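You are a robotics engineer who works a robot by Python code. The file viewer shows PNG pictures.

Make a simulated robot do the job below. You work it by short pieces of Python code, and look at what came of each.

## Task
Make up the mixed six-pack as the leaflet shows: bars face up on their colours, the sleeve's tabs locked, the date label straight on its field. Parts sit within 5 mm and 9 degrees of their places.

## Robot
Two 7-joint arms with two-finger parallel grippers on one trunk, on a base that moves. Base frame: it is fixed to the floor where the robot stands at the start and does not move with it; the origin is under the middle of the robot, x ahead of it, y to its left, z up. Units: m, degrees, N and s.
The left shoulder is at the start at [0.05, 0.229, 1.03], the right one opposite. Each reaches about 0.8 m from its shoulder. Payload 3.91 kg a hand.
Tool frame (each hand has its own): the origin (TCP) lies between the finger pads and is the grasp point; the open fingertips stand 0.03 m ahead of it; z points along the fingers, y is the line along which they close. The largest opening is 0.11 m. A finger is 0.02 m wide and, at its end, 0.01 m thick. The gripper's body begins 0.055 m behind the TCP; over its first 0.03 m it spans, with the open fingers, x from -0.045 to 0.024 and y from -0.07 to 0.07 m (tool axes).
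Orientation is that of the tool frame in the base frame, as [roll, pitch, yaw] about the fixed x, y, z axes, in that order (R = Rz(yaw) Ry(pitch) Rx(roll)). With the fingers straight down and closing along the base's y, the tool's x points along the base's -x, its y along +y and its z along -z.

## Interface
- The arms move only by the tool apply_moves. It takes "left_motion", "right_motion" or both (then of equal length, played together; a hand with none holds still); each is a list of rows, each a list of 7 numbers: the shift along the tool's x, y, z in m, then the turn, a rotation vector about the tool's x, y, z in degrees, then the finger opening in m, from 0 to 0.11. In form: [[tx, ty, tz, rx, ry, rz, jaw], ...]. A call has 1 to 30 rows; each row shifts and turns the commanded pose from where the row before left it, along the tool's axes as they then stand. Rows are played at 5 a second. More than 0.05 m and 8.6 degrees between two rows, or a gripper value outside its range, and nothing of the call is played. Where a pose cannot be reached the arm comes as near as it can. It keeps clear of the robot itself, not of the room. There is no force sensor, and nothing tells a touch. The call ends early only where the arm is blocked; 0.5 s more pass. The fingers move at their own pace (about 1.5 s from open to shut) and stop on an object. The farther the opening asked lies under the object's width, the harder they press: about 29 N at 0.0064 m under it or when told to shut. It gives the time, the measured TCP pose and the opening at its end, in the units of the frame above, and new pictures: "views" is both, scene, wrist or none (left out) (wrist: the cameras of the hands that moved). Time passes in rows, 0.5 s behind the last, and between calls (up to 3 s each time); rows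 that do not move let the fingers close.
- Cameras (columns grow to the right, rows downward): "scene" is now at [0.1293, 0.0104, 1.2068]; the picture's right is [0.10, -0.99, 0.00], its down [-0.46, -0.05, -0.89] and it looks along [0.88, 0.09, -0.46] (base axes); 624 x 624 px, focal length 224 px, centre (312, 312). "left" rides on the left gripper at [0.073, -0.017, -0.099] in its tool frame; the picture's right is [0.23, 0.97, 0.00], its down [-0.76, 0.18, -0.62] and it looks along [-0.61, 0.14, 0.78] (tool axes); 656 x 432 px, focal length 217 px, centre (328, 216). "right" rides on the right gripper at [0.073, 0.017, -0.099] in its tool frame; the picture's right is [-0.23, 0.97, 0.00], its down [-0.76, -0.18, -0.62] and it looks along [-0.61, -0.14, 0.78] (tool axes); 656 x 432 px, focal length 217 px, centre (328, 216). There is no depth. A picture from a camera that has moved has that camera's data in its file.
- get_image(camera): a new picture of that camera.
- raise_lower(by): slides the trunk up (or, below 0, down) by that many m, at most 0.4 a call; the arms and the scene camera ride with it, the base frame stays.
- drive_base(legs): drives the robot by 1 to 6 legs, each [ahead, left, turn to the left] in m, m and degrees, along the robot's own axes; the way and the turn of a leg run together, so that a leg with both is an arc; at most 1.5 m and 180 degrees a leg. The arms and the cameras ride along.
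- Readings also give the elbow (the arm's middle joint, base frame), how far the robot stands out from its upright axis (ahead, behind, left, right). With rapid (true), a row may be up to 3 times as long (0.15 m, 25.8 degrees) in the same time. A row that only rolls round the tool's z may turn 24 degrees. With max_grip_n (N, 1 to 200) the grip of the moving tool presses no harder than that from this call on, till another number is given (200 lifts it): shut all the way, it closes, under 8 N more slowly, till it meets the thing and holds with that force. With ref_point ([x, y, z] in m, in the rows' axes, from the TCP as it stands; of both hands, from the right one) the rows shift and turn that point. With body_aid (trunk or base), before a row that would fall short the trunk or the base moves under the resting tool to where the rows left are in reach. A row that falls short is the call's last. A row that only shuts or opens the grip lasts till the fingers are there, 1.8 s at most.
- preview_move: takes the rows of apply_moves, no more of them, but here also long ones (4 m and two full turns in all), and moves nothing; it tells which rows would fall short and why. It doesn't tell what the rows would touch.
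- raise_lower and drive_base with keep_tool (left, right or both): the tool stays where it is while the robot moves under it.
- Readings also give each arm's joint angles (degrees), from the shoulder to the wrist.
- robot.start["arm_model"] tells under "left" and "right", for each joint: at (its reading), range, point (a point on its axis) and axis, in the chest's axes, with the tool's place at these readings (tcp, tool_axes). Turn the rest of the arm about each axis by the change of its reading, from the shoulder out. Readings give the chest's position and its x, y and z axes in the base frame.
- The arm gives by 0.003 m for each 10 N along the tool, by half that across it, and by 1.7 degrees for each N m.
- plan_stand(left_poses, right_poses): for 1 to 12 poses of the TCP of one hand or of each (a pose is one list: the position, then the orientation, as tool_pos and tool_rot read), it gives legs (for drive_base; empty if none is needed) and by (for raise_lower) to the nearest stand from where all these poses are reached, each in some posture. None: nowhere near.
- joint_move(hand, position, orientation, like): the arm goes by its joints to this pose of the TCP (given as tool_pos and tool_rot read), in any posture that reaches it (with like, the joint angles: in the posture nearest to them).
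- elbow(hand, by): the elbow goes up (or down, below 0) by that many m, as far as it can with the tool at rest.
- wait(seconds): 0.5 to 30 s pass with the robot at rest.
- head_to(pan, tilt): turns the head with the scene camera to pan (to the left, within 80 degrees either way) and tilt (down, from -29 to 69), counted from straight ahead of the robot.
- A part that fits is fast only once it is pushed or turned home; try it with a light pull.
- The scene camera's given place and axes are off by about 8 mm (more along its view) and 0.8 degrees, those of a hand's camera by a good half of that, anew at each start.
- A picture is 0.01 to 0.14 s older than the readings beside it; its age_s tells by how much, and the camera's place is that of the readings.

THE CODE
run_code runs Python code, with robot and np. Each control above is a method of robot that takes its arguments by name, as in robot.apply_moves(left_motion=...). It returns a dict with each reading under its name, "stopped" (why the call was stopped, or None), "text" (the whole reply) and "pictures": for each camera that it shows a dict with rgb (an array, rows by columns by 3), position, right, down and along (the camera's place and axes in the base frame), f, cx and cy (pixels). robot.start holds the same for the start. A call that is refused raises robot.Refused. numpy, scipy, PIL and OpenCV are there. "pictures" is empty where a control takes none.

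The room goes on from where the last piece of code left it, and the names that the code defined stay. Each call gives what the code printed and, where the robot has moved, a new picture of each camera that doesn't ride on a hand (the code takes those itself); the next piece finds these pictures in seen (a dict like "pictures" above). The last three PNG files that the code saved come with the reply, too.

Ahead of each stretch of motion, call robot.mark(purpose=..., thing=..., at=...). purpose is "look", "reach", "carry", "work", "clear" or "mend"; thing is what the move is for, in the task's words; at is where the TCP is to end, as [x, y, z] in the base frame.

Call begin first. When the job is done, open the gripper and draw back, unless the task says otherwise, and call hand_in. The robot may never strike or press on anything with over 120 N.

Request:
begin()

```text
The code runs in /workdir/runs/start0.
clock: 0.0
left_tool_pos: [0.3675, 0.3152, 1.1093]
left_tool_rot: [179.9, 0.0, -179.8]
left_width: 0.1098
left_joint angles: [-10.5, 132.1, 34.6, 99.4, 134.5, -98.8, 30.3]
left_elbow: [0.1066, 0.4538, 1.2405]
right_tool_pos: [0.4113, -0.0673, 1.1814]
right_tool_rot: [180.0, -0.1, 180.0]
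right_width: 0.1098
right_joint angles: [132.0, 16.1, -87.7, 69.8, -54.2, 115.2, -117.1]
right_elbow: [0.2736, -0.2945, 1.2346]
trunk travel left (down, up): [-0.25, 0.253]
robot x, y, heading: [-0.0008, -0.0004, -0.1]
stands out: [0.457, 0.295, 0.526, 0.359]
chest position: [-0.0006, -0.0005, 1.0303]
chest axes: [[1.0, 0.0, 0.0], [0.0, 1.0, 0.0], [0.0, 0.0, 1.0]]
head pan, tilt: [5.9, 27.6]
at 0 s; pictures: scene
```

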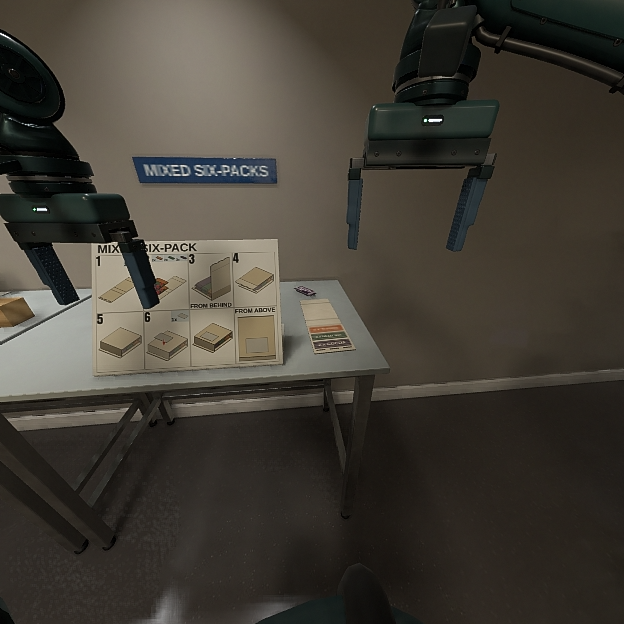

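```python
import numpy as np, cv2
from PIL import Image
print(robot.start.keys())
def save(p, name, crop=None, s=1):
    a = p['rgb'] if isinstance(p,dict) else p
    a=np.asarray(a).astype(np.uint8)
    if crop: a=a[crop[1]:crop[3],crop[0]:crop[2]]
    if s!=1: a=cv2.resize(a,None,fx=s,fy=s,interpolation=cv2.INTER_CUBIC)
    Image.fromarray(a).save(name)
r=robot.get_image(camera='scene')
print(r.keys()); print(r['text'])
S0=r['pictures']['scene']
print({k:v for k,v in S0.items() if k!='rgb'})
save(S0,'a.png',(80,225,400,390),4)
L0=robot.get_image(camera='left')['pictures']['left']
R0=robot.get_image(camera='right')['pictures']['right']
save(L0,'b.png',s=2);save(R0,'c.png',s=2)
print(robot.start['arm_model'])
```

```text
dict_keys(['stopped', 'text', 'clock', 'left_tool_pos', 'left_tool_rot', 'left_width', 'left_joint angles', 'left_elbow', 'right_tool_pos', 'right_tool_rot', 'right_width', 'right_joint angles', 'right_elbow', 'trunk travel left (down, up)', 'robot x, y, heading', 'stands out', 'chest position', 'chest axes', 'head pan, tilt', 'pictures', 'arm_model'])
dict_keys(['stopped', 'text', 'taken', 'pictures'])
taken
{'position': array([0.1293, 0.0104, 1.2068]), 'right': array([ 0.1028, -0.9947,  0.    ]), 'down': array([-0.4616, -0.0477, -0.8858]), 'along': array([ 0.8811,  0.0911, -0.4641]), 'f': 224.3, 'cx': 312.0, 'cy': 312.0, 'age_s': 0.117}
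{'left': {'at': [-10.52, 132.07, 34.64, 99.4, 134.52, -98.81, 30.26], 'range': [[-66.0, 170.0], [-23.0, 147.0], [-147.0, 147.0], [2.0, 144.0], [-164.0, 164.0], [-115.0, 115.0], [-172.0, 172.0]], 'point': [[0.05, 0.1646, 0.0], [0.05, 0.229, 0.0], [0.0614, 0.298, 0.0613], [0.1056, 0.4515, 0.2095], [0.1929, 0.4172, 0.2381], [0.3672, 0.3158, 0.2694], [0.3672, 0.3158, 0.2144]], 'axis': [[0.0, -1.0, 0.0], [0.9832, 0.0, -0.1826], [-0.1223, -0.7423, -0.6588], [0.4473, 0.5513, -0.7043], [-0.8541, 0.4969, -0.1535], [-0.5028, -0.8644, -0.0004], [-0.0005, -0.0002, 1.0]], 'slides': [False, False, False, False, False, False, False], 'tcp': [0.3673, 0.3159, 0.0794], 'tool_axes': [[-1.0, -0.0013, -0.0005], [-0.0013, 1.0, 0.0002], [0.0005, 0.0002, -1.0]]}, 'right': {'at': [132.0, 16.11, -87.68, 69.83, -54.2, 115.16, -117.11], 'range': [[-66.0, 170.0], [-23.0, 147.0], [-147.0, 147.0], [2.0, 144.0], [-164.0, 164.0], [-115.0, 115.0], [-172.0, 172.0]], 'point': [[0.05, -0.1646, 0.0], [0.05, -0.229, 0.0], [0.1164, -0.2548, 0.0598], [0.2749, -0.2958, 0.2036], [0.3268, -0.2304, 0.2549], [0.4113, -0.0661, 0.3414], [0.4113, -0.0661, 0.2864]], 'axis': [[0.0, -1.0, 0.0], [0.6691, 0.0, -0.7431], [0.7139, -0.2775, 0.6429], [-0.6769, -0.0388, 0.735], [0.4142, 0.8054, 0.424], [-0.8895, 0.457, 0.0008], [-0.0013, -0.0008, -1.0]], 'slides': [False, False, False, False, False, False, False], 'tcp': [0.4111, -0.0662, 0.1514], 'tool_axes': [[-1.0, 0.0015, 0.0013], [0.0015, 1.0, -0.0008], [-0.0013, -0.0008, -1.0]]}}
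at 0 s; pictures: a.png, b.png, c.png
```

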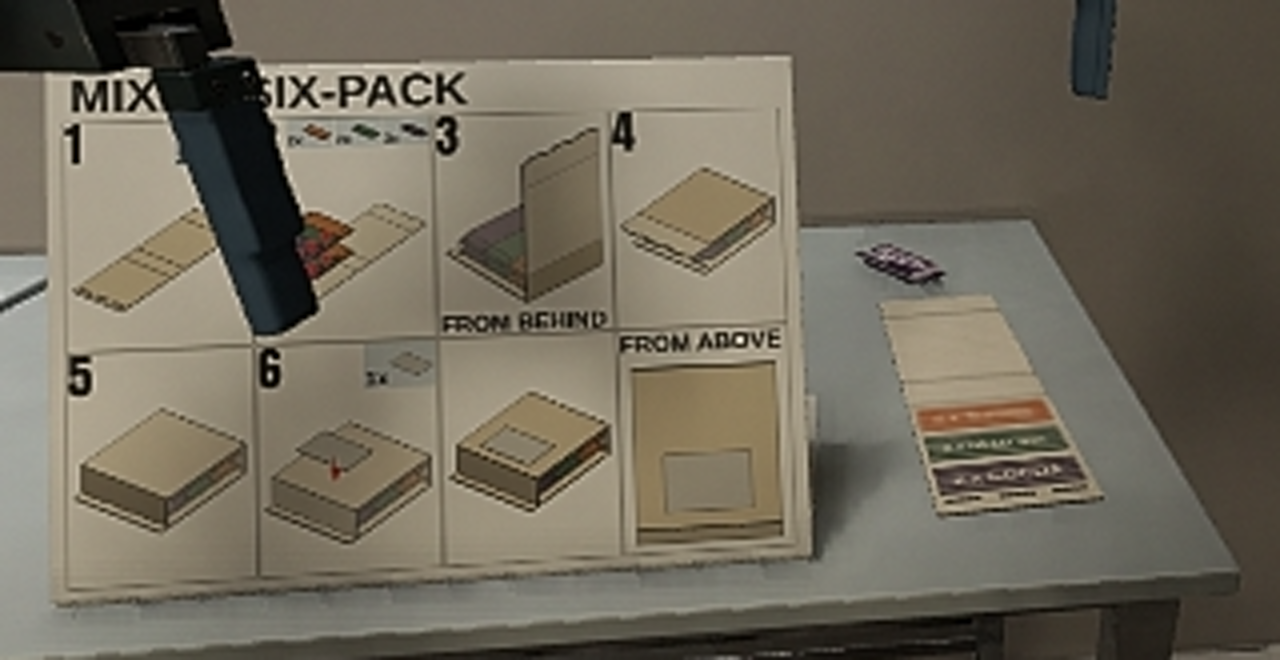

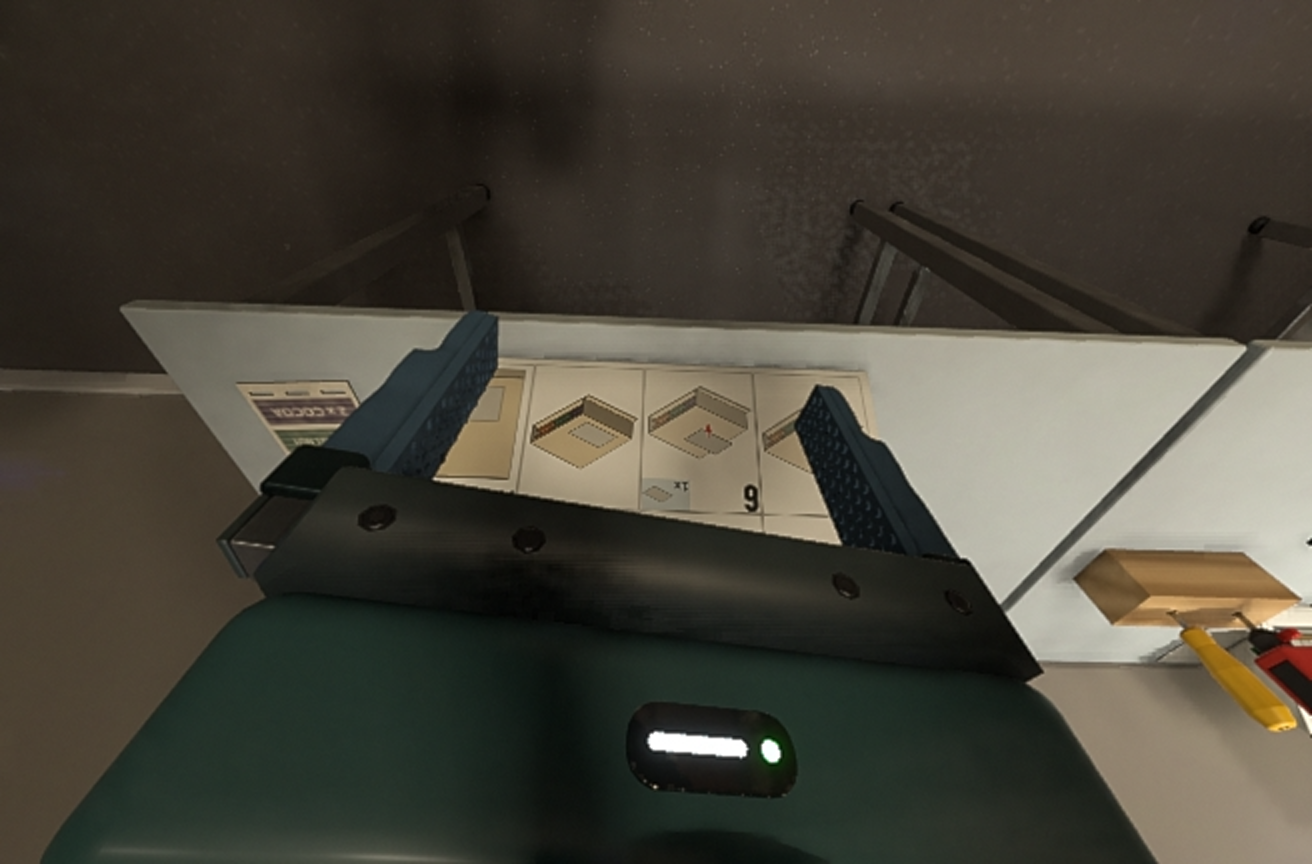

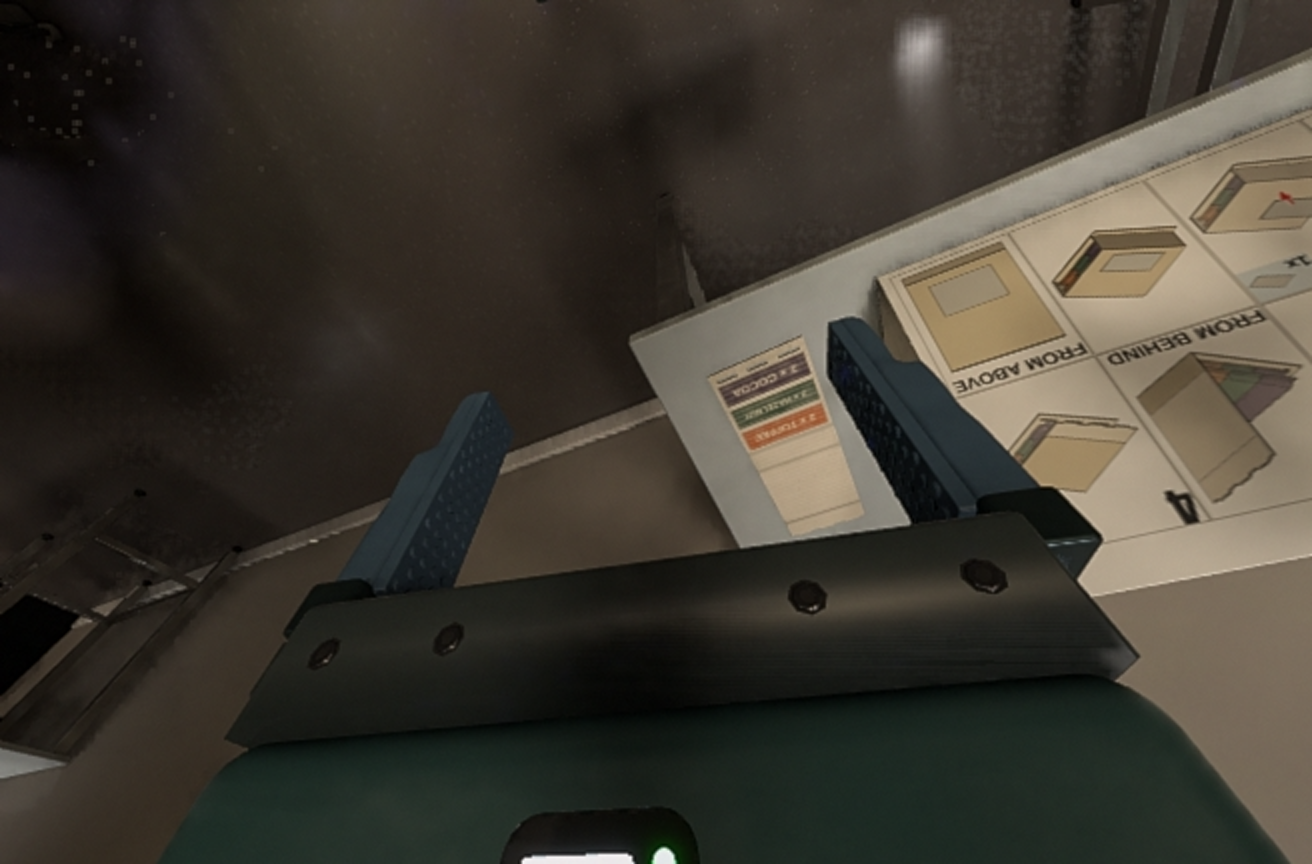

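```python
def ray(p,uv):
    d=np.array(p['along'])+np.array(p['right'])*(uv[0]-p['cx'])/p['f']+np.array(p['down'])*(uv[1]-p['cy'])/p['f']
    return np.array(p['position']),d/np.linalg.norm(d)
def tri(obs):
    A=np.zeros((3,3));b=np.zeros(3)
    for p,uv in obs:
        o,d=ray(p,uv);M=np.eye(3)-np.outer(d,d);A+=M;b+=M@o
    X=np.linalg.solve(A,b)
    e=[np.linalg.norm(np.cross(X-ray(p,uv)[0],ray(p,uv)[1])) for p,uv in obs]
    return X.round(4),np.round(e,4)
def onz(p,uv,z):
    o,d=ray(p,uv);return o+d*(z-o[2])/d[2]
def proj(p,X):
    v=np.array(X)-p['position'];z=v@p['along']
    return np.array([p['cx']+p['f']*(v@p['right'])/z,p['cy']+p['f']*(v@p['down'])/z])
s=lambda x,y:(80+x/4,225+y/4)
print('table corner',tri([(S0,s(1240,572)),(L0,(60.5,154)),(R0,(315,171))]))
print('sleeve near right',tri([(S0,s(1104,498)),(L0,(118.5,191)),(R0,(354,188))]))
print('sleeve near left',tri([(S0,s(938,516)),(L0,(174,190)),(R0,(401.5,168))]))
print('sleeve far left',tri([(S0,s(880,300)),(R0,(432,258))]))
print('leaflet br',tri([(S0,s(812,555)),(R0,(438.5,139))]))
print('leaflet bl',tri([(S0,s(55,602)),(L0,(433,186))]))
print(L0['position'],R0['position'])
```

```text
table corner (array([ 0.5511, -0.1281,  0.8408]), array([0.0049, 0.0031, 0.0031]))
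sleeve near right (array([ 0.6102, -0.0516,  0.8451]), array([0.0051, 0.003 , 0.0024]))
sleeve near left (array([0.5824, 0.0557, 0.8454]), array([0.0052, 0.0025, 0.0031]))
sleeve far left (array([0.8923, 0.1362, 0.8545]), array([0.0016, 0.0016]))
leaflet br (array([0.526 , 0.1221, 0.8604]), array([0.0035, 0.0035]))
leaflet bl (array([0.4613, 0.5464, 0.8406]), array([0.0012, 0.0012]))
[0.2945 0.2988 1.2069] [ 0.3371 -0.0484  1.2808]
at 0 s; pictures: none, as the robot has not moved
```

```python
for n,uv in dict(c=(390,368),far=(338,280),l=(0,398),bar=(305,291),lt_r=(278,239)).items(): print(n,onz(S0,uv,0.845).round(3))
robot.mark(purpose='look',thing='bars and date label',at=[0.4113,-0.0673,1.1814])
r=robot.head_to(pan=45,tilt=25)
S1=r['pictures']['scene']; save(S1,'a.png',s=2)
```

```text
c [ 0.553 -0.13   0.845]
far [ 1.157 -0.008  0.845]
l [0.382 0.666 0.845]
bar [1.004 0.131 0.845]
lt_r [2.22  0.54  0.845]
at 1 s; pictures: scene, a.png
```

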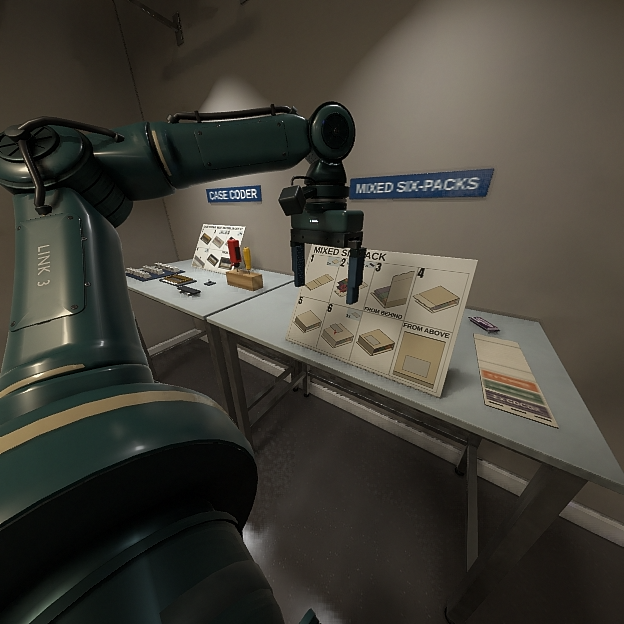

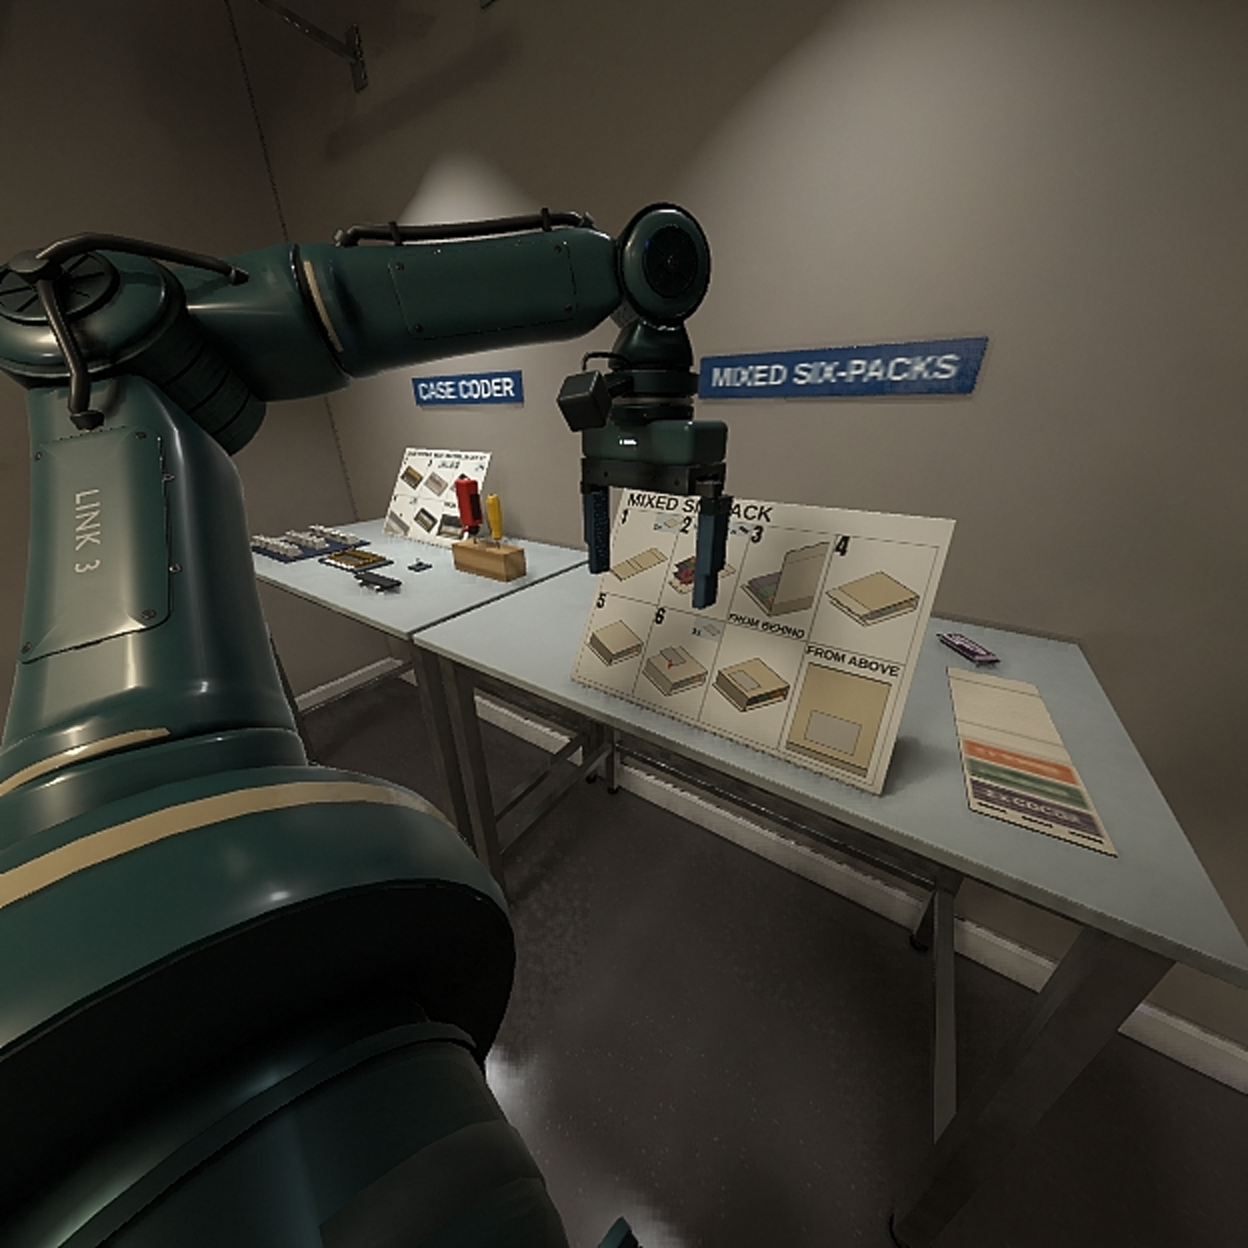

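```python
def avg(cam,n=8):
    ps=[robot.get_image(camera=cam)['pictures'][cam] for _ in range(n)]
    p=dict(ps[-1]); p['rgb']=np.mean([q['rgb'].astype(float) for q in ps],0)
    return p
S1=avg('scene')
save(S1,'a.png',(280,235,490,405),6)
R0=avg('right')
save(np.rot90(R0['rgb'],2),'b.png',(0,130,330,390),4)
L0=avg('left')
save(np.rot90(L0['rgb'],2),'c.png',(200,140,560,290),4)
s=lambda x,y:(x/2,y/2)
print(tri([(S0,(278,239.5)),(S1,s(955,520))]))
```

```text
(array([0.7726, 0.1735, 1.0954]), array([0.0013, 0.0013]))
at 1 s; pictures: a.png, b.png, c.png
```

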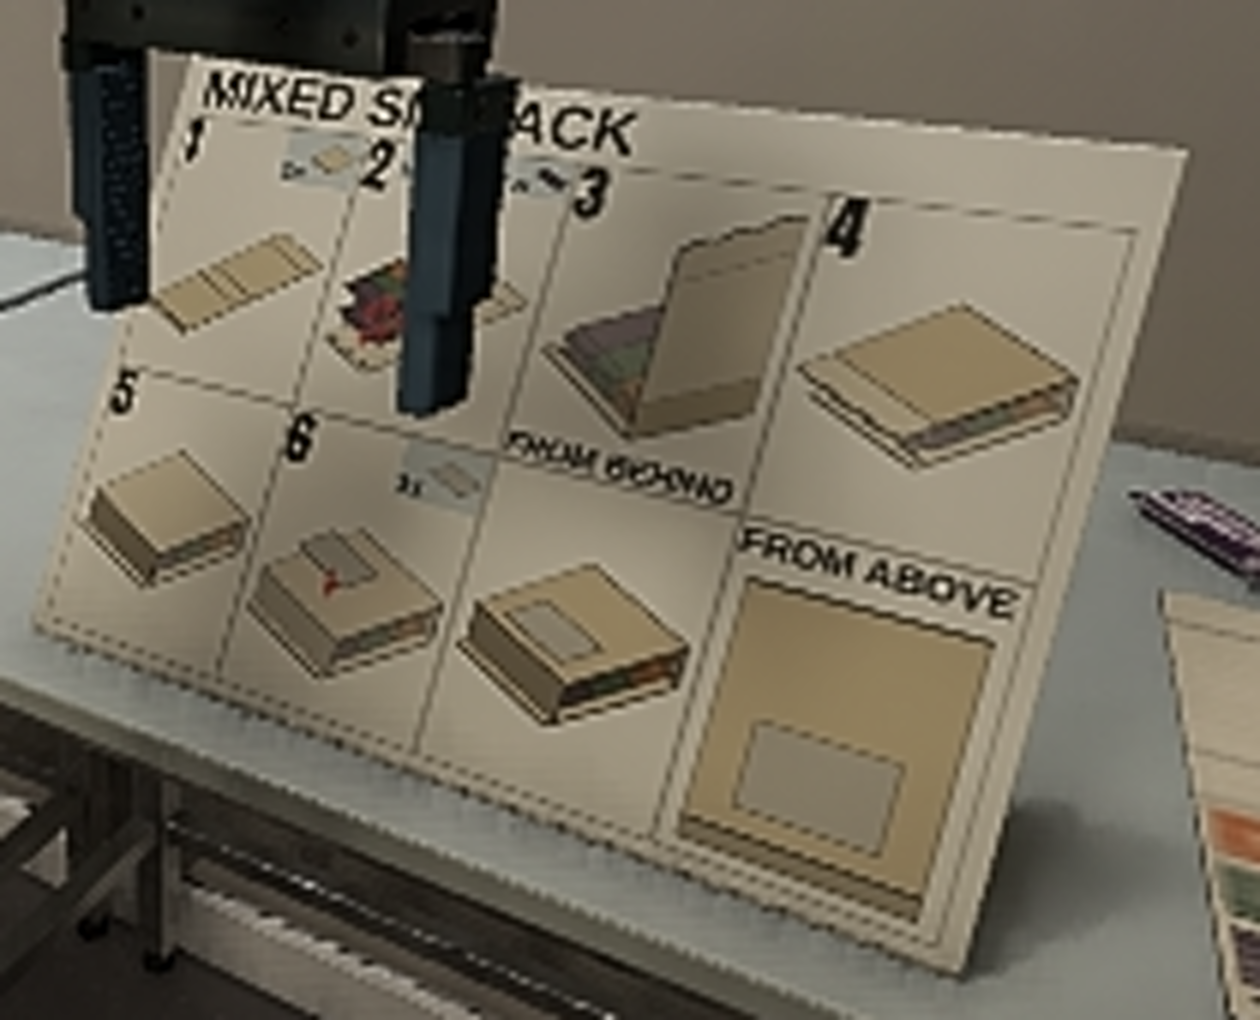

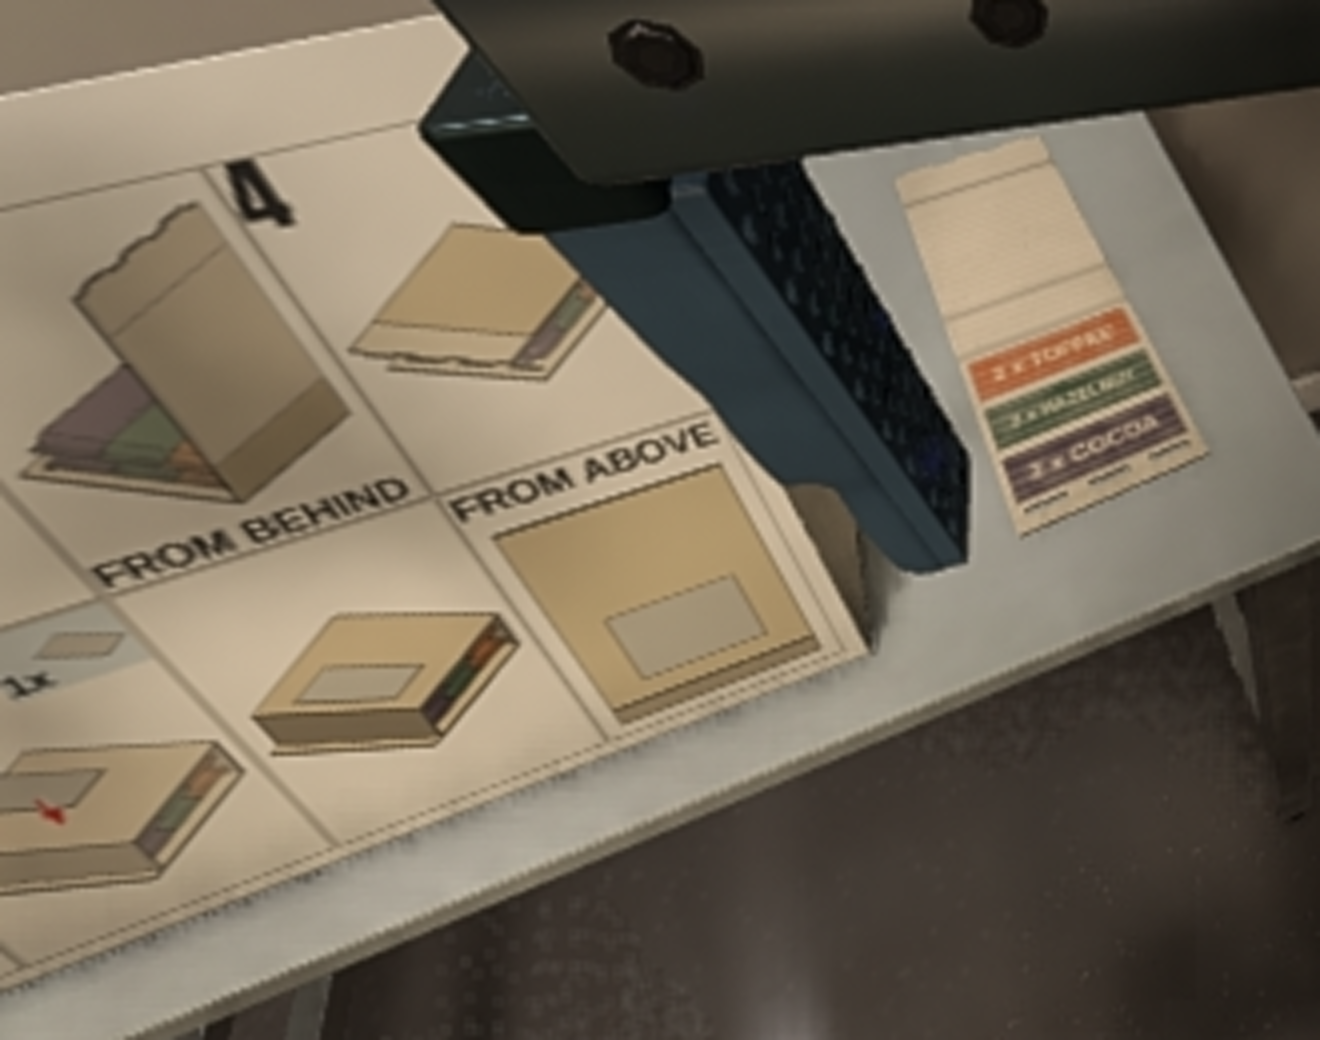

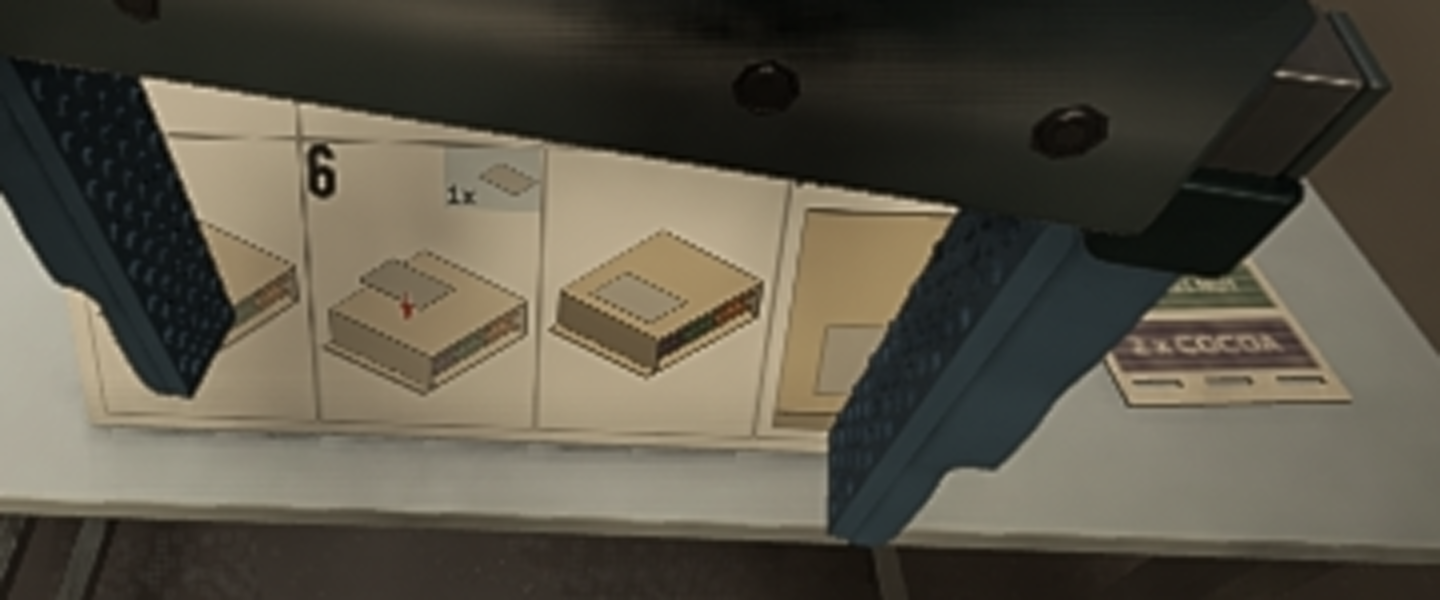

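```python
for uv in [(120,275),(70,246),(24,268),(95,293),(325,207),(252,232)]: print(uv,onz(R0,uv,0).round(3))
for uv in [(620,380),(380,400),(346,517),(326,411),(108,547)]: print(uv,onz(S0,uv,0).round(3))
th=np.radians(11.8);U=np.array([np.cos(th),np.sin(th),0]);V=np.array([-np.sin(th),np.cos(th),0])
C=np.array([0.552,-0.129,0.845])
def tf(X): d=np.array(X)-C; return np.array([d@U,d@V,X[2]]).round(3)
def onplane(p,uv,P0,n):
    o,d=ray(p,uv);return o+d*((np.array(P0)-o)@n)/(d@n)
br=onz(S0,(283,364),0.845);print('br',br,tf(br))
t=onplane(S0,(278,239.5),br,V);print('top',t,tf(t))
bl=onz(S0,(94,375.5),0.845);print('bl',bl,tf(bl))
for uv in [(356,349.5),(314.5,354),(300,300),(328,299),(305,291),(338,280)]: print(uv,tf(onz(S0,uv,0.845)))
print(tf([0,0,0]))
```

```text
(120, 275) [ 1.583 -2.396 -0.   ]
(70, 246) [ 1.151 -2.484  0.   ]
(24, 268) [ 1.291 -3.182  0.   ]
(95, 293) [ 1.783 -2.902  0.   ]
(325, 207) [ 1.245 -0.284  0.   ]
(252, 232) [ 1.353 -0.912  0.   ]
(620, 380) [ 1.583 -2.113  0.   ]
(380, 400) [ 1.216 -0.33   0.   ]
(346, 517) [ 0.579 -0.087  0.   ]
(326, 411) [1.094 0.022 0.   ]
(108, 547) [0.393 0.83  0.   ]
br [0.54046249 0.12316101 0.845     ] [0.04  0.249 0.845]
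top [0.73091744 0.16294912 1.10139308] [0.235 0.249 1.101]
bl [0.45852431 0.53895364 0.845     ] [0.045 0.673 0.845]
(356, 349.5) [0.078 0.059 0.845]
(314.5, 354) [0.07  0.169 0.845]
(300, 300) [0.406 0.188 0.845]
(328, 299) [0.404 0.079 0.845]
(305, 291) [0.495 0.162 0.845]
(338, 280) [ 0.616 -0.005  0.845]
[-0.514  0.239  0.   ]
at 1 s; pictures: none, as the robot has not moved
```

```python
def twist(dx,dy,dth):
    t=np.radians(dth)
    if abs(t)<1e-6: return [dx,dy,0]
    M=np.array([[np.sin(t),-(1-np.cos(t))],[1-np.cos(t),np.sin(t)]])/t
    a=np.linalg.solve(M,[dx,dy]); return [float(a[0]),float(a[1]),float(dth)]
def W(u,v,z=0.845): p=C+U*u+V*v; p[2]=z; return p
goal=W(0.14,-0.42); leg=twist(goal[0],goal[1],95); print(goal,leg)
for f in np.linspace(0,1,7)[1:]:
    t=np.radians(95*f);M=np.array([[np.sin(t),-(1-np.cos(t))],[1-np.cos(t),np.sin(t)]])/t
    q=M@np.array(leg[:2])*f; print(tf([q[0],q[1],0]))
robot.mark(purpose='reach',thing='bars behind the leaflet',at=[0.8,-0.13,1.36])
r=robot.raise_lower(by=0.18); print(r['stopped'])
r=robot.drive_base(legs=[leg]); print(r['text'])
r=robot.head_to(pan=5,tilt=38)
S2=avg('scene',4); save(S2,'a.png',s=2)
```

```text
[ 0.77492978 -0.51149486  0.845     ] [0.1646435255865712, -1.0310070351227663, 95.0]
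[-0.498  0.066  0.   ]
[-0.436 -0.096  0.   ]
[-0.332 -0.234  0.   ]
[-0.194 -0.339  0.   ]
[-0.033 -0.403  0.   ]
[ 0.14 -0.42  0.  ]
None
clock: 13.8
left_tool_pos: [0.4363, -0.1785, 1.2897]
left_tool_rot: [179.9, 0.1, -88.6]
left_width: 0.1098
left_joint angles: [-10.5, 132.2, 34.7, 99.1, 134.6, -99.0, 30.1]
left_elbow: [0.3032, -0.4421, 1.4189]
right_tool_pos: [0.8179, -0.127, 1.3612]
right_tool_rot: [-179.9, -0.1, -88.8]
right_width: 0.1098
right_joint angles: [132.2, 16.0, -87.7, 69.5, -54.1, 115.3, -117.3]
right_elbow: [1.0505, -0.2587, 1.4139]
trunk travel left (down, up): [-0.429, 0.074]
robot x, y, heading: [0.7615, -0.5383, 91.2]
stands out: [0.457, 0.295, 0.525, 0.359]
chest position: [0.761, -0.5372, 1.2078]
chest axes: [[-0.0232, 0.9997, 0.0001], [-0.9997, -0.0232, 0.0001], [0.0001, -0.0001, 1.0]]
head pan, tilt: [44.9, 24.9]
cut short: leg 1
at 15 s; pictures: scene, a.png
```

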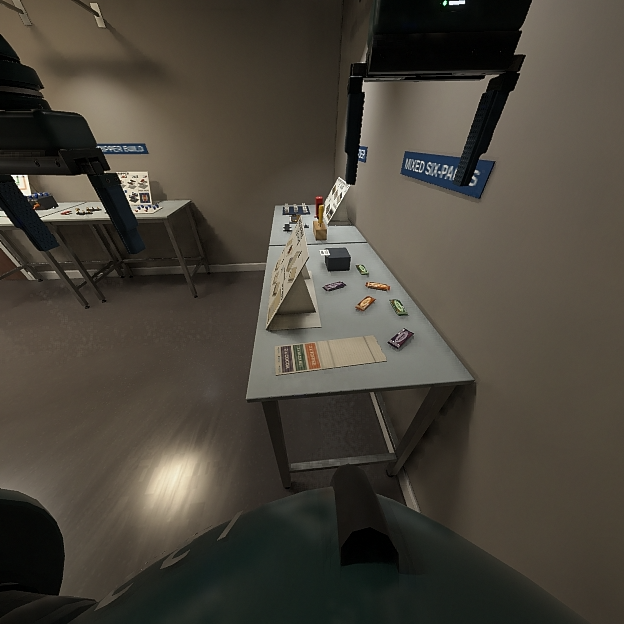

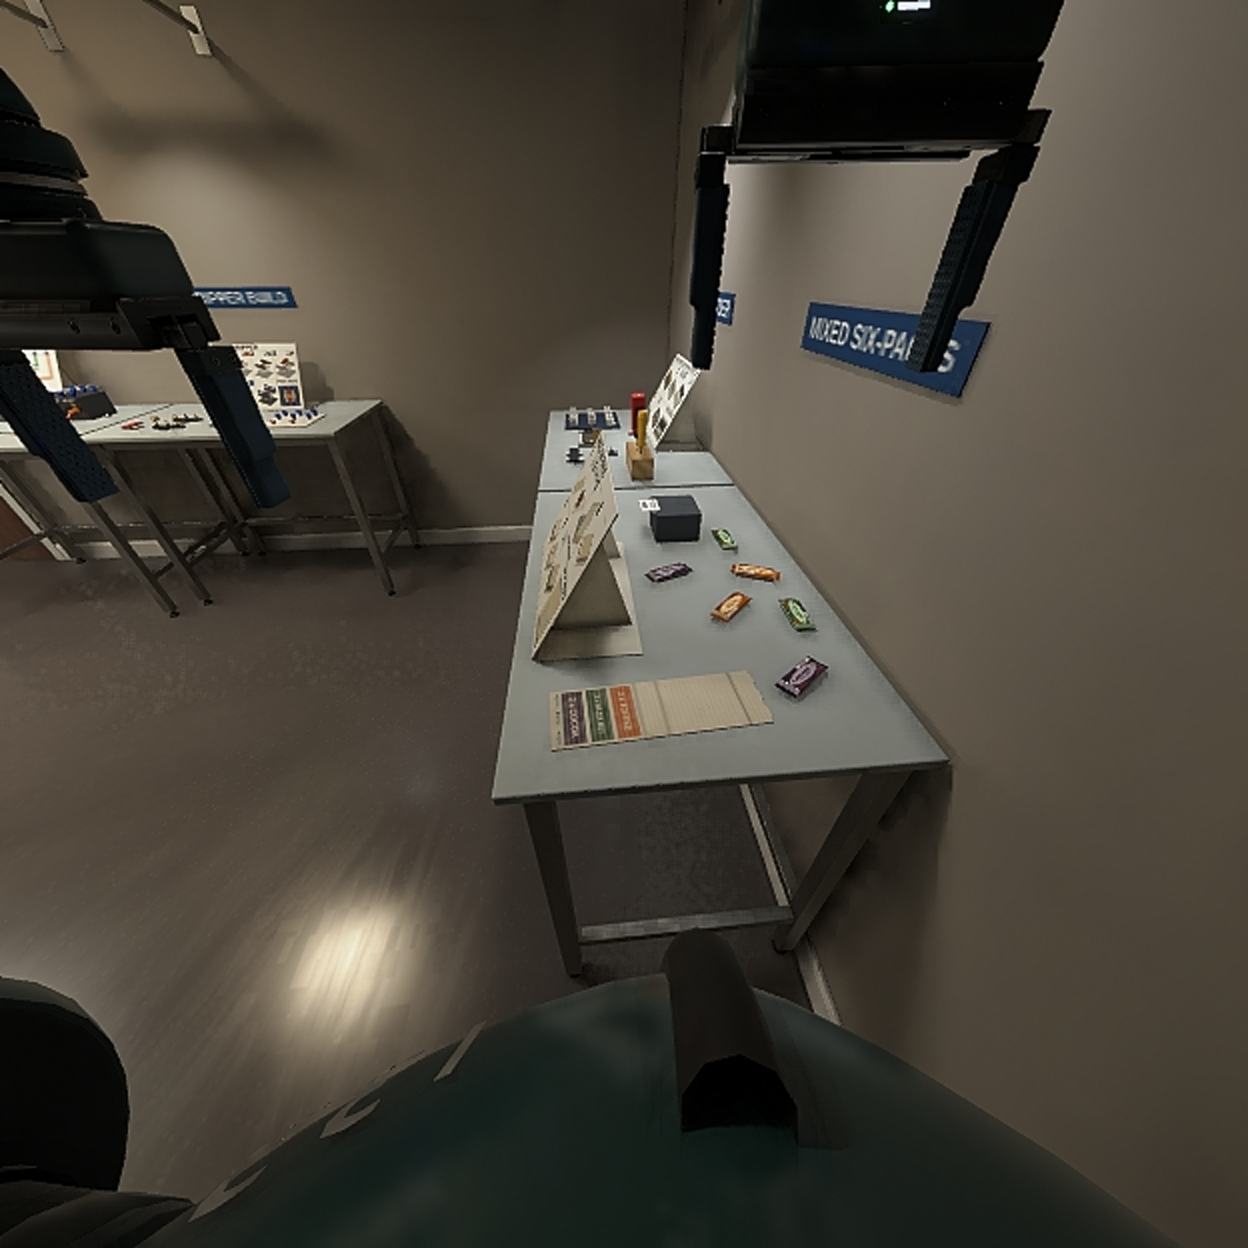

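```python
R2=avg('right',4);L2=avg('left',4)
save(np.rot90(R2['rgb'],2),'b.png',s=2);save(np.rot90(L2['rgb'],2),'c.png',s=2)
save(S2,'a.png',(240,215,480,410),5)
print({k:v for k,v in S2.items() if k!='rgb'})
```

```text
{'position': array([ 0.7492, -0.4144,  1.3678]), 'right': array([0.9939, 0.11  , 0.    ]), 'down': array([ 0.0676, -0.6111, -0.7887]), 'along': array([-0.0868,  0.7839, -0.6148]), 'f': 224.3, 'cx': 312.0, 'cy': 312.0, 'age_s': 0.12}
at 15 s; pictures: b.png, c.png, a.png
```

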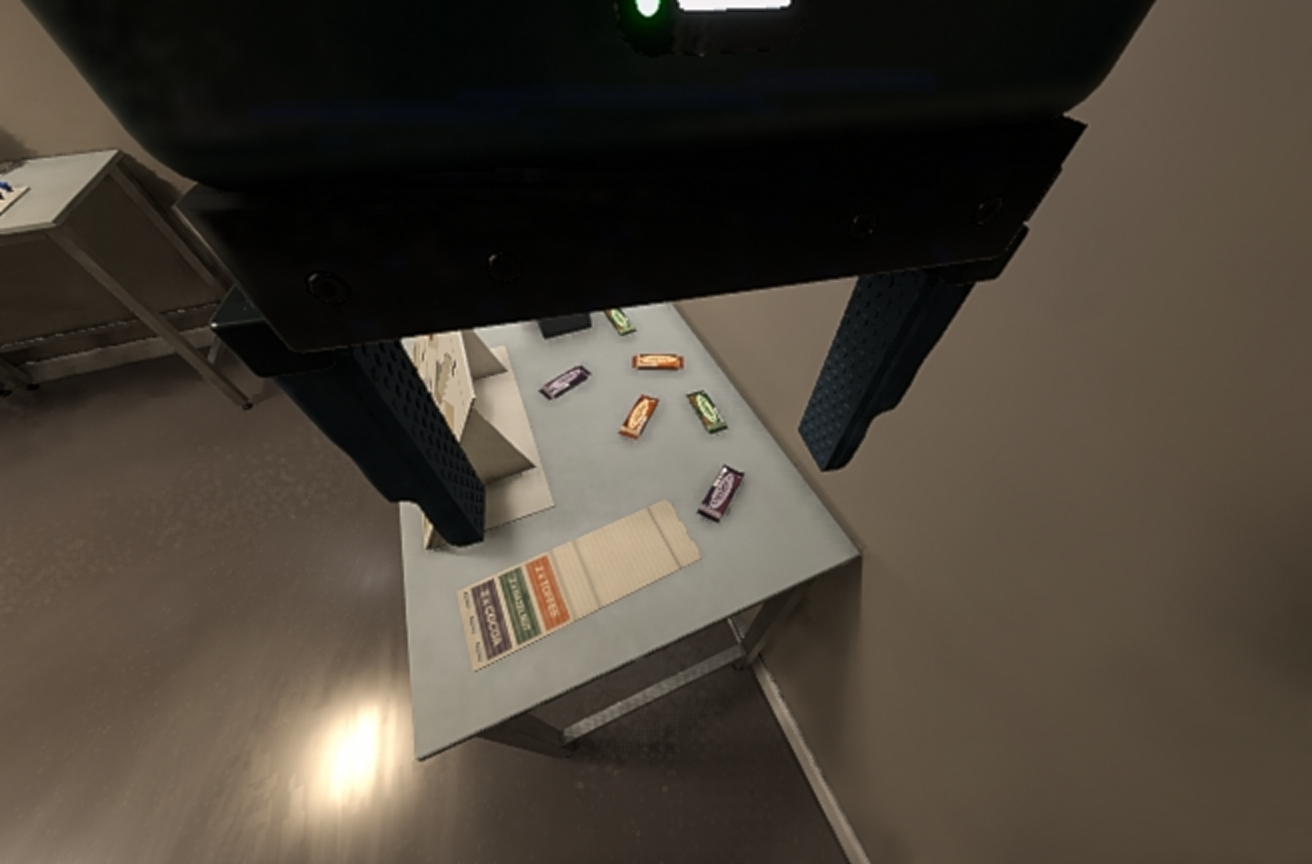

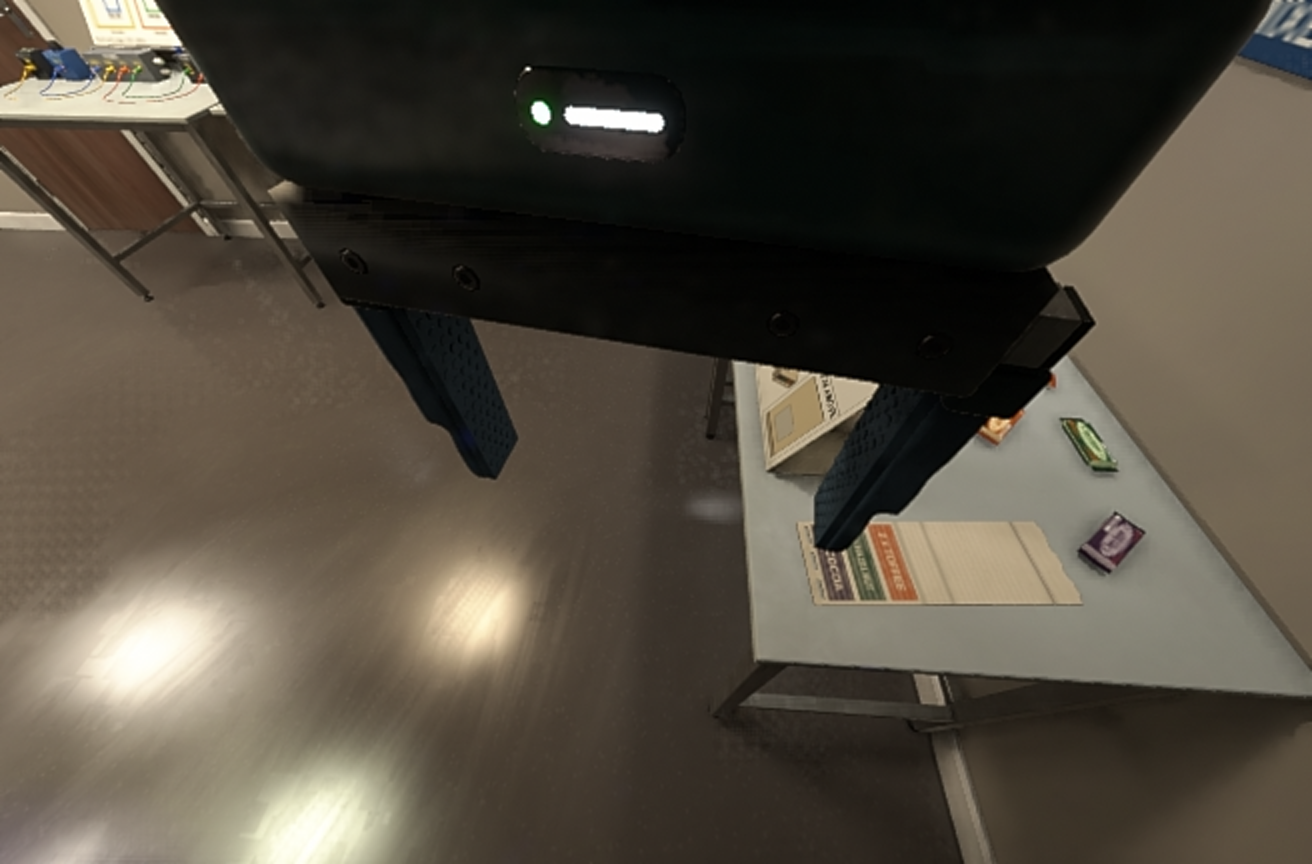

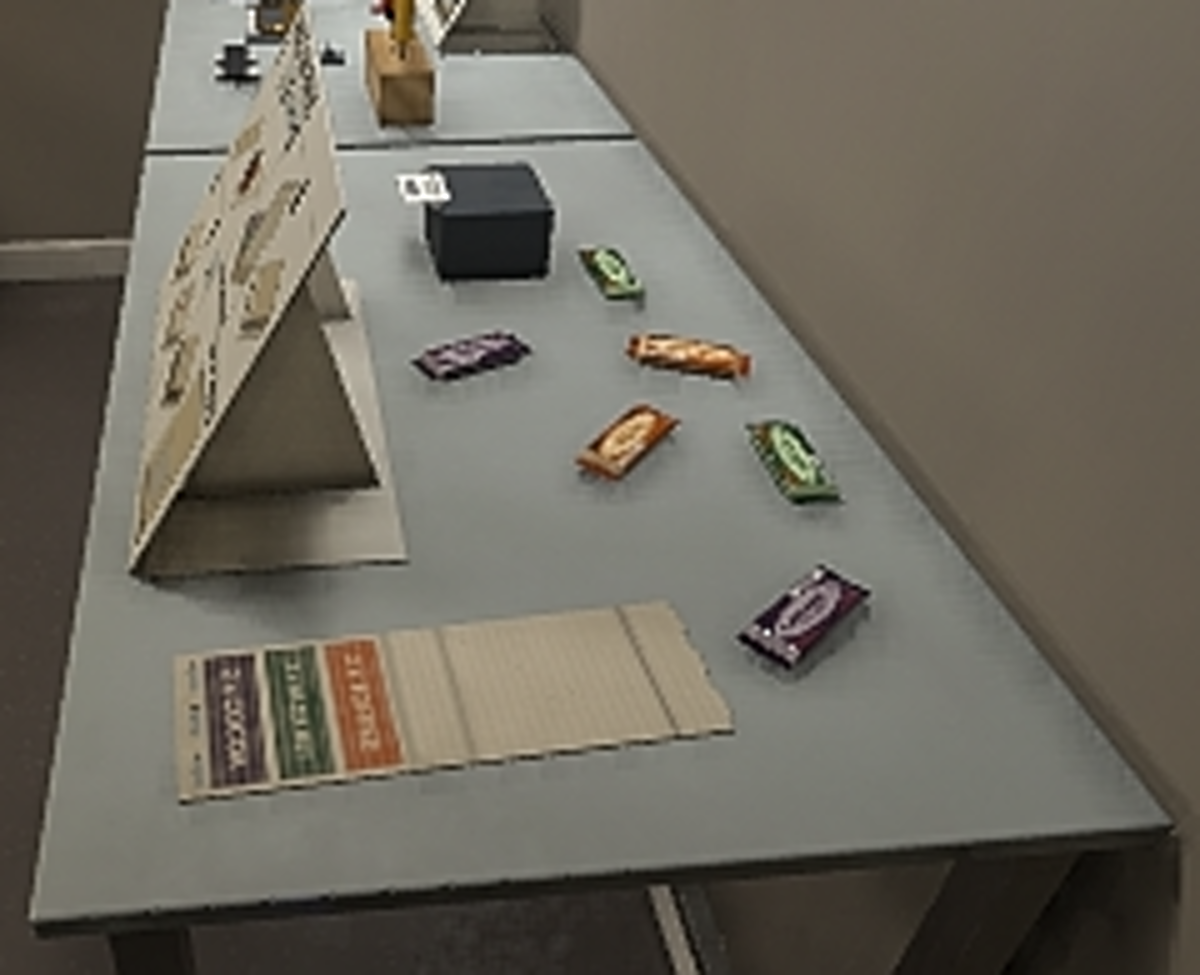

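```python
s=lambda x,y:(240+x/5,215+y/5)
rr=lambda x,y:(656-x/2,432-y/2)
pts={'tc_near':[(S2,s(31,921)),(R2,rr(417,759)),(L2,rr(755,661))],
'tc_far':[(S2,s(1170,827)),(R2,rr(859,553))],
'sl_a':[(S2,s(179,801)),(R2,rr(474,670)),(L2,rr(814,604))],
'sl_b':[(S2,s(173,656)),(R2,rr(457,592)),(L2,rr(796,523))],
'sl_c':[(S2,s(733,731)),(R2,rr(702,557)),(L2,rr(1083,603))],
'sl_d':[(S2,s(668,601)),(R2,rr(665,500)),(L2,rr(1034,522))],
'cocoa1':[(S2,s(805,612)),(R2,rr(722,491)),(L2,rr(1111,541))],
'hazel1':[(S2,s(797,455)),(R2,rr(707,409)),(L2,rr(1090,443))],
'toffee1':[(S2,s(628,438)),(R2,rr(639,415))],
'toffee2':[(S2,s(689,352)),(R2,rr(658,360))],
'cocoa2':[(S2,s(472,353)),(R2,rr(566,380))],
'hazel2':[(S2,s(612,270)),(R2,rr(620,319))],
'stand':[(S2,s(407,560)),(R2,rr(553,505))],
'ltop':[(S2,s(345,211)),(R2,rr(474,398)),(S0,(278,239.5))],
'lbot':[(S2,s(130,570)),(R2,rr(427,547)),(L2,rr(767,471)),(S0,(283,364))],
}
for k,v in pts.items():
    X,e=tri(v);print(k,X,tf(X),e,'onz',tf(onz(v[0][0],v[0][1],0.845)))
for k,uv in dict(blk_l=s(440,278),blk_r=s(549,276),stand_far=s(355,281),tend_l=s(146,152),tend_r=s(636,136)).items(): print(k,tf(onz(S2,uv,0.845)))
bl=onz(S2,s(440,278),0.845)
tp=onplane(S2,s(432,213),bl,V);print('top',tf(tp))
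for uv in [s(397,174),s(402,201),s(450,200),s(445,172),s(524,163),s(553,208)]: print(tf(onz(S2,uv,tp[2])))
tpl=onplane(S0,(92,243),W(0,0.673),V);print(tf(tpl))
print(tf([0.7615,-0.5383,0]))
for uv in [(290,468),(396,455)]: print([tf(onz(S2,uv,z)) for z in (0.1,0.15,0.2)])
print(tf(onz(S2,(287,487),0)),tf(onz(S2,(391,475),0)))
save(S2,'a.png',(305,235,375,285),16)
```

```text
tc_near [ 0.5393 -0.121   0.834 ] [-0.011  0.01   0.834] [0.0074 0.0052 0.0039] onz [-0.001  0.007  0.845]
tc_far [ 1.1415 -0.0099  0.8567] [ 0.601 -0.004  0.857] [0.0025 0.0025] onz [0.609 0.004 0.845]
sl_a [ 0.6003 -0.0421  0.8391] [0.065 0.075 0.839] [0.0055 0.0046 0.0032] onz [0.071 0.073 0.845]
sl_b [0.5723 0.0624 0.8422] [0.059 0.183 0.842] [0.0052 0.0038 0.003 ] onz [0.064 0.184 0.845]
sl_c [0.9216 0.043  0.8375] [0.397 0.093 0.838] [0.0037 0.0047 0.0032] onz [0.396 0.091 0.845]
sl_d [0.8905 0.1462 0.842 ] [0.388 0.2   0.842] [0.0056 0.0043 0.0036] onz [0.392 0.202 0.845]
cocoa1 [0.9817 0.1417 0.844 ] [0.476 0.177 0.844] [0.0054 0.0049 0.0041] onz [0.479 0.184 0.845]
hazel1 [1.0078 0.3153 0.8479] [0.537 0.342 0.848] [0.005  0.0035 0.0036] onz [0.544 0.353 0.845]
toffee1 [0.8783 0.3101 0.8634] [0.409 0.363 0.863] [0.0009 0.0009] onz [0.418 0.388 0.845]
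toffee2 [0.9422 0.4486 0.8613] [0.5   0.486 0.861] [0.0019 0.0019] onz [0.51  0.512 0.845]
cocoa2 [0.7551 0.4362 0.8552] [0.314 0.512 0.855] [0.0015 0.0015] onz [0.317 0.529 0.845]
hazel2 [0.8873 0.5997 0.8595] [0.477 0.645 0.86 ] [0.0028 0.0028] onz [0.485 0.674 0.845]
stand [0.7159 0.1618 0.8541] [0.22  0.251 0.854] [0.0021 0.0021] onz [0.223 0.26  0.845]
ltop [0.6777 0.152  1.1127] [0.181 0.249 1.113] [0.0015 0.0045 0.0032] onz [0.229 0.839 0.845]
lbot [0.5279 0.1263 0.8563] [0.029 0.255 0.856] [0.005  0.0032 0.0075 0.0065] onz [0.031 0.268 0.845]
blk_l [0.31  0.673 0.845]
blk_r [0.419 0.667 0.845]
stand_far [0.225 0.675 0.845]
tend_l [1.000e-03 1.033e+00 8.450e-01]
tend_r [0.614 1.028 0.845]
top [0.299 0.673 0.914]
[0.277 0.77  0.914]
[0.274 0.703 0.914]
[0.321 0.701 0.914]
[0.327 0.77  0.914]
[0.412 0.786 0.914]
[0.417 0.673 0.914]
[0.196 0.673 1.108]
[ 0.121 -0.443  0.   ]
[array([0.066, 0.082, 0.1  ]), array([0.069, 0.066, 0.15 ]), array([0.071, 0.051, 0.2  ])]
[array([0.6  , 0.088, 0.1  ]), array([0.582, 0.072, 0.15 ]), array([0.564, 0.056, 0.2  ])]
[0.044 0.034 0.   ] [0.576 0.033 0.   ]
at 15 s; pictures: a.png
```

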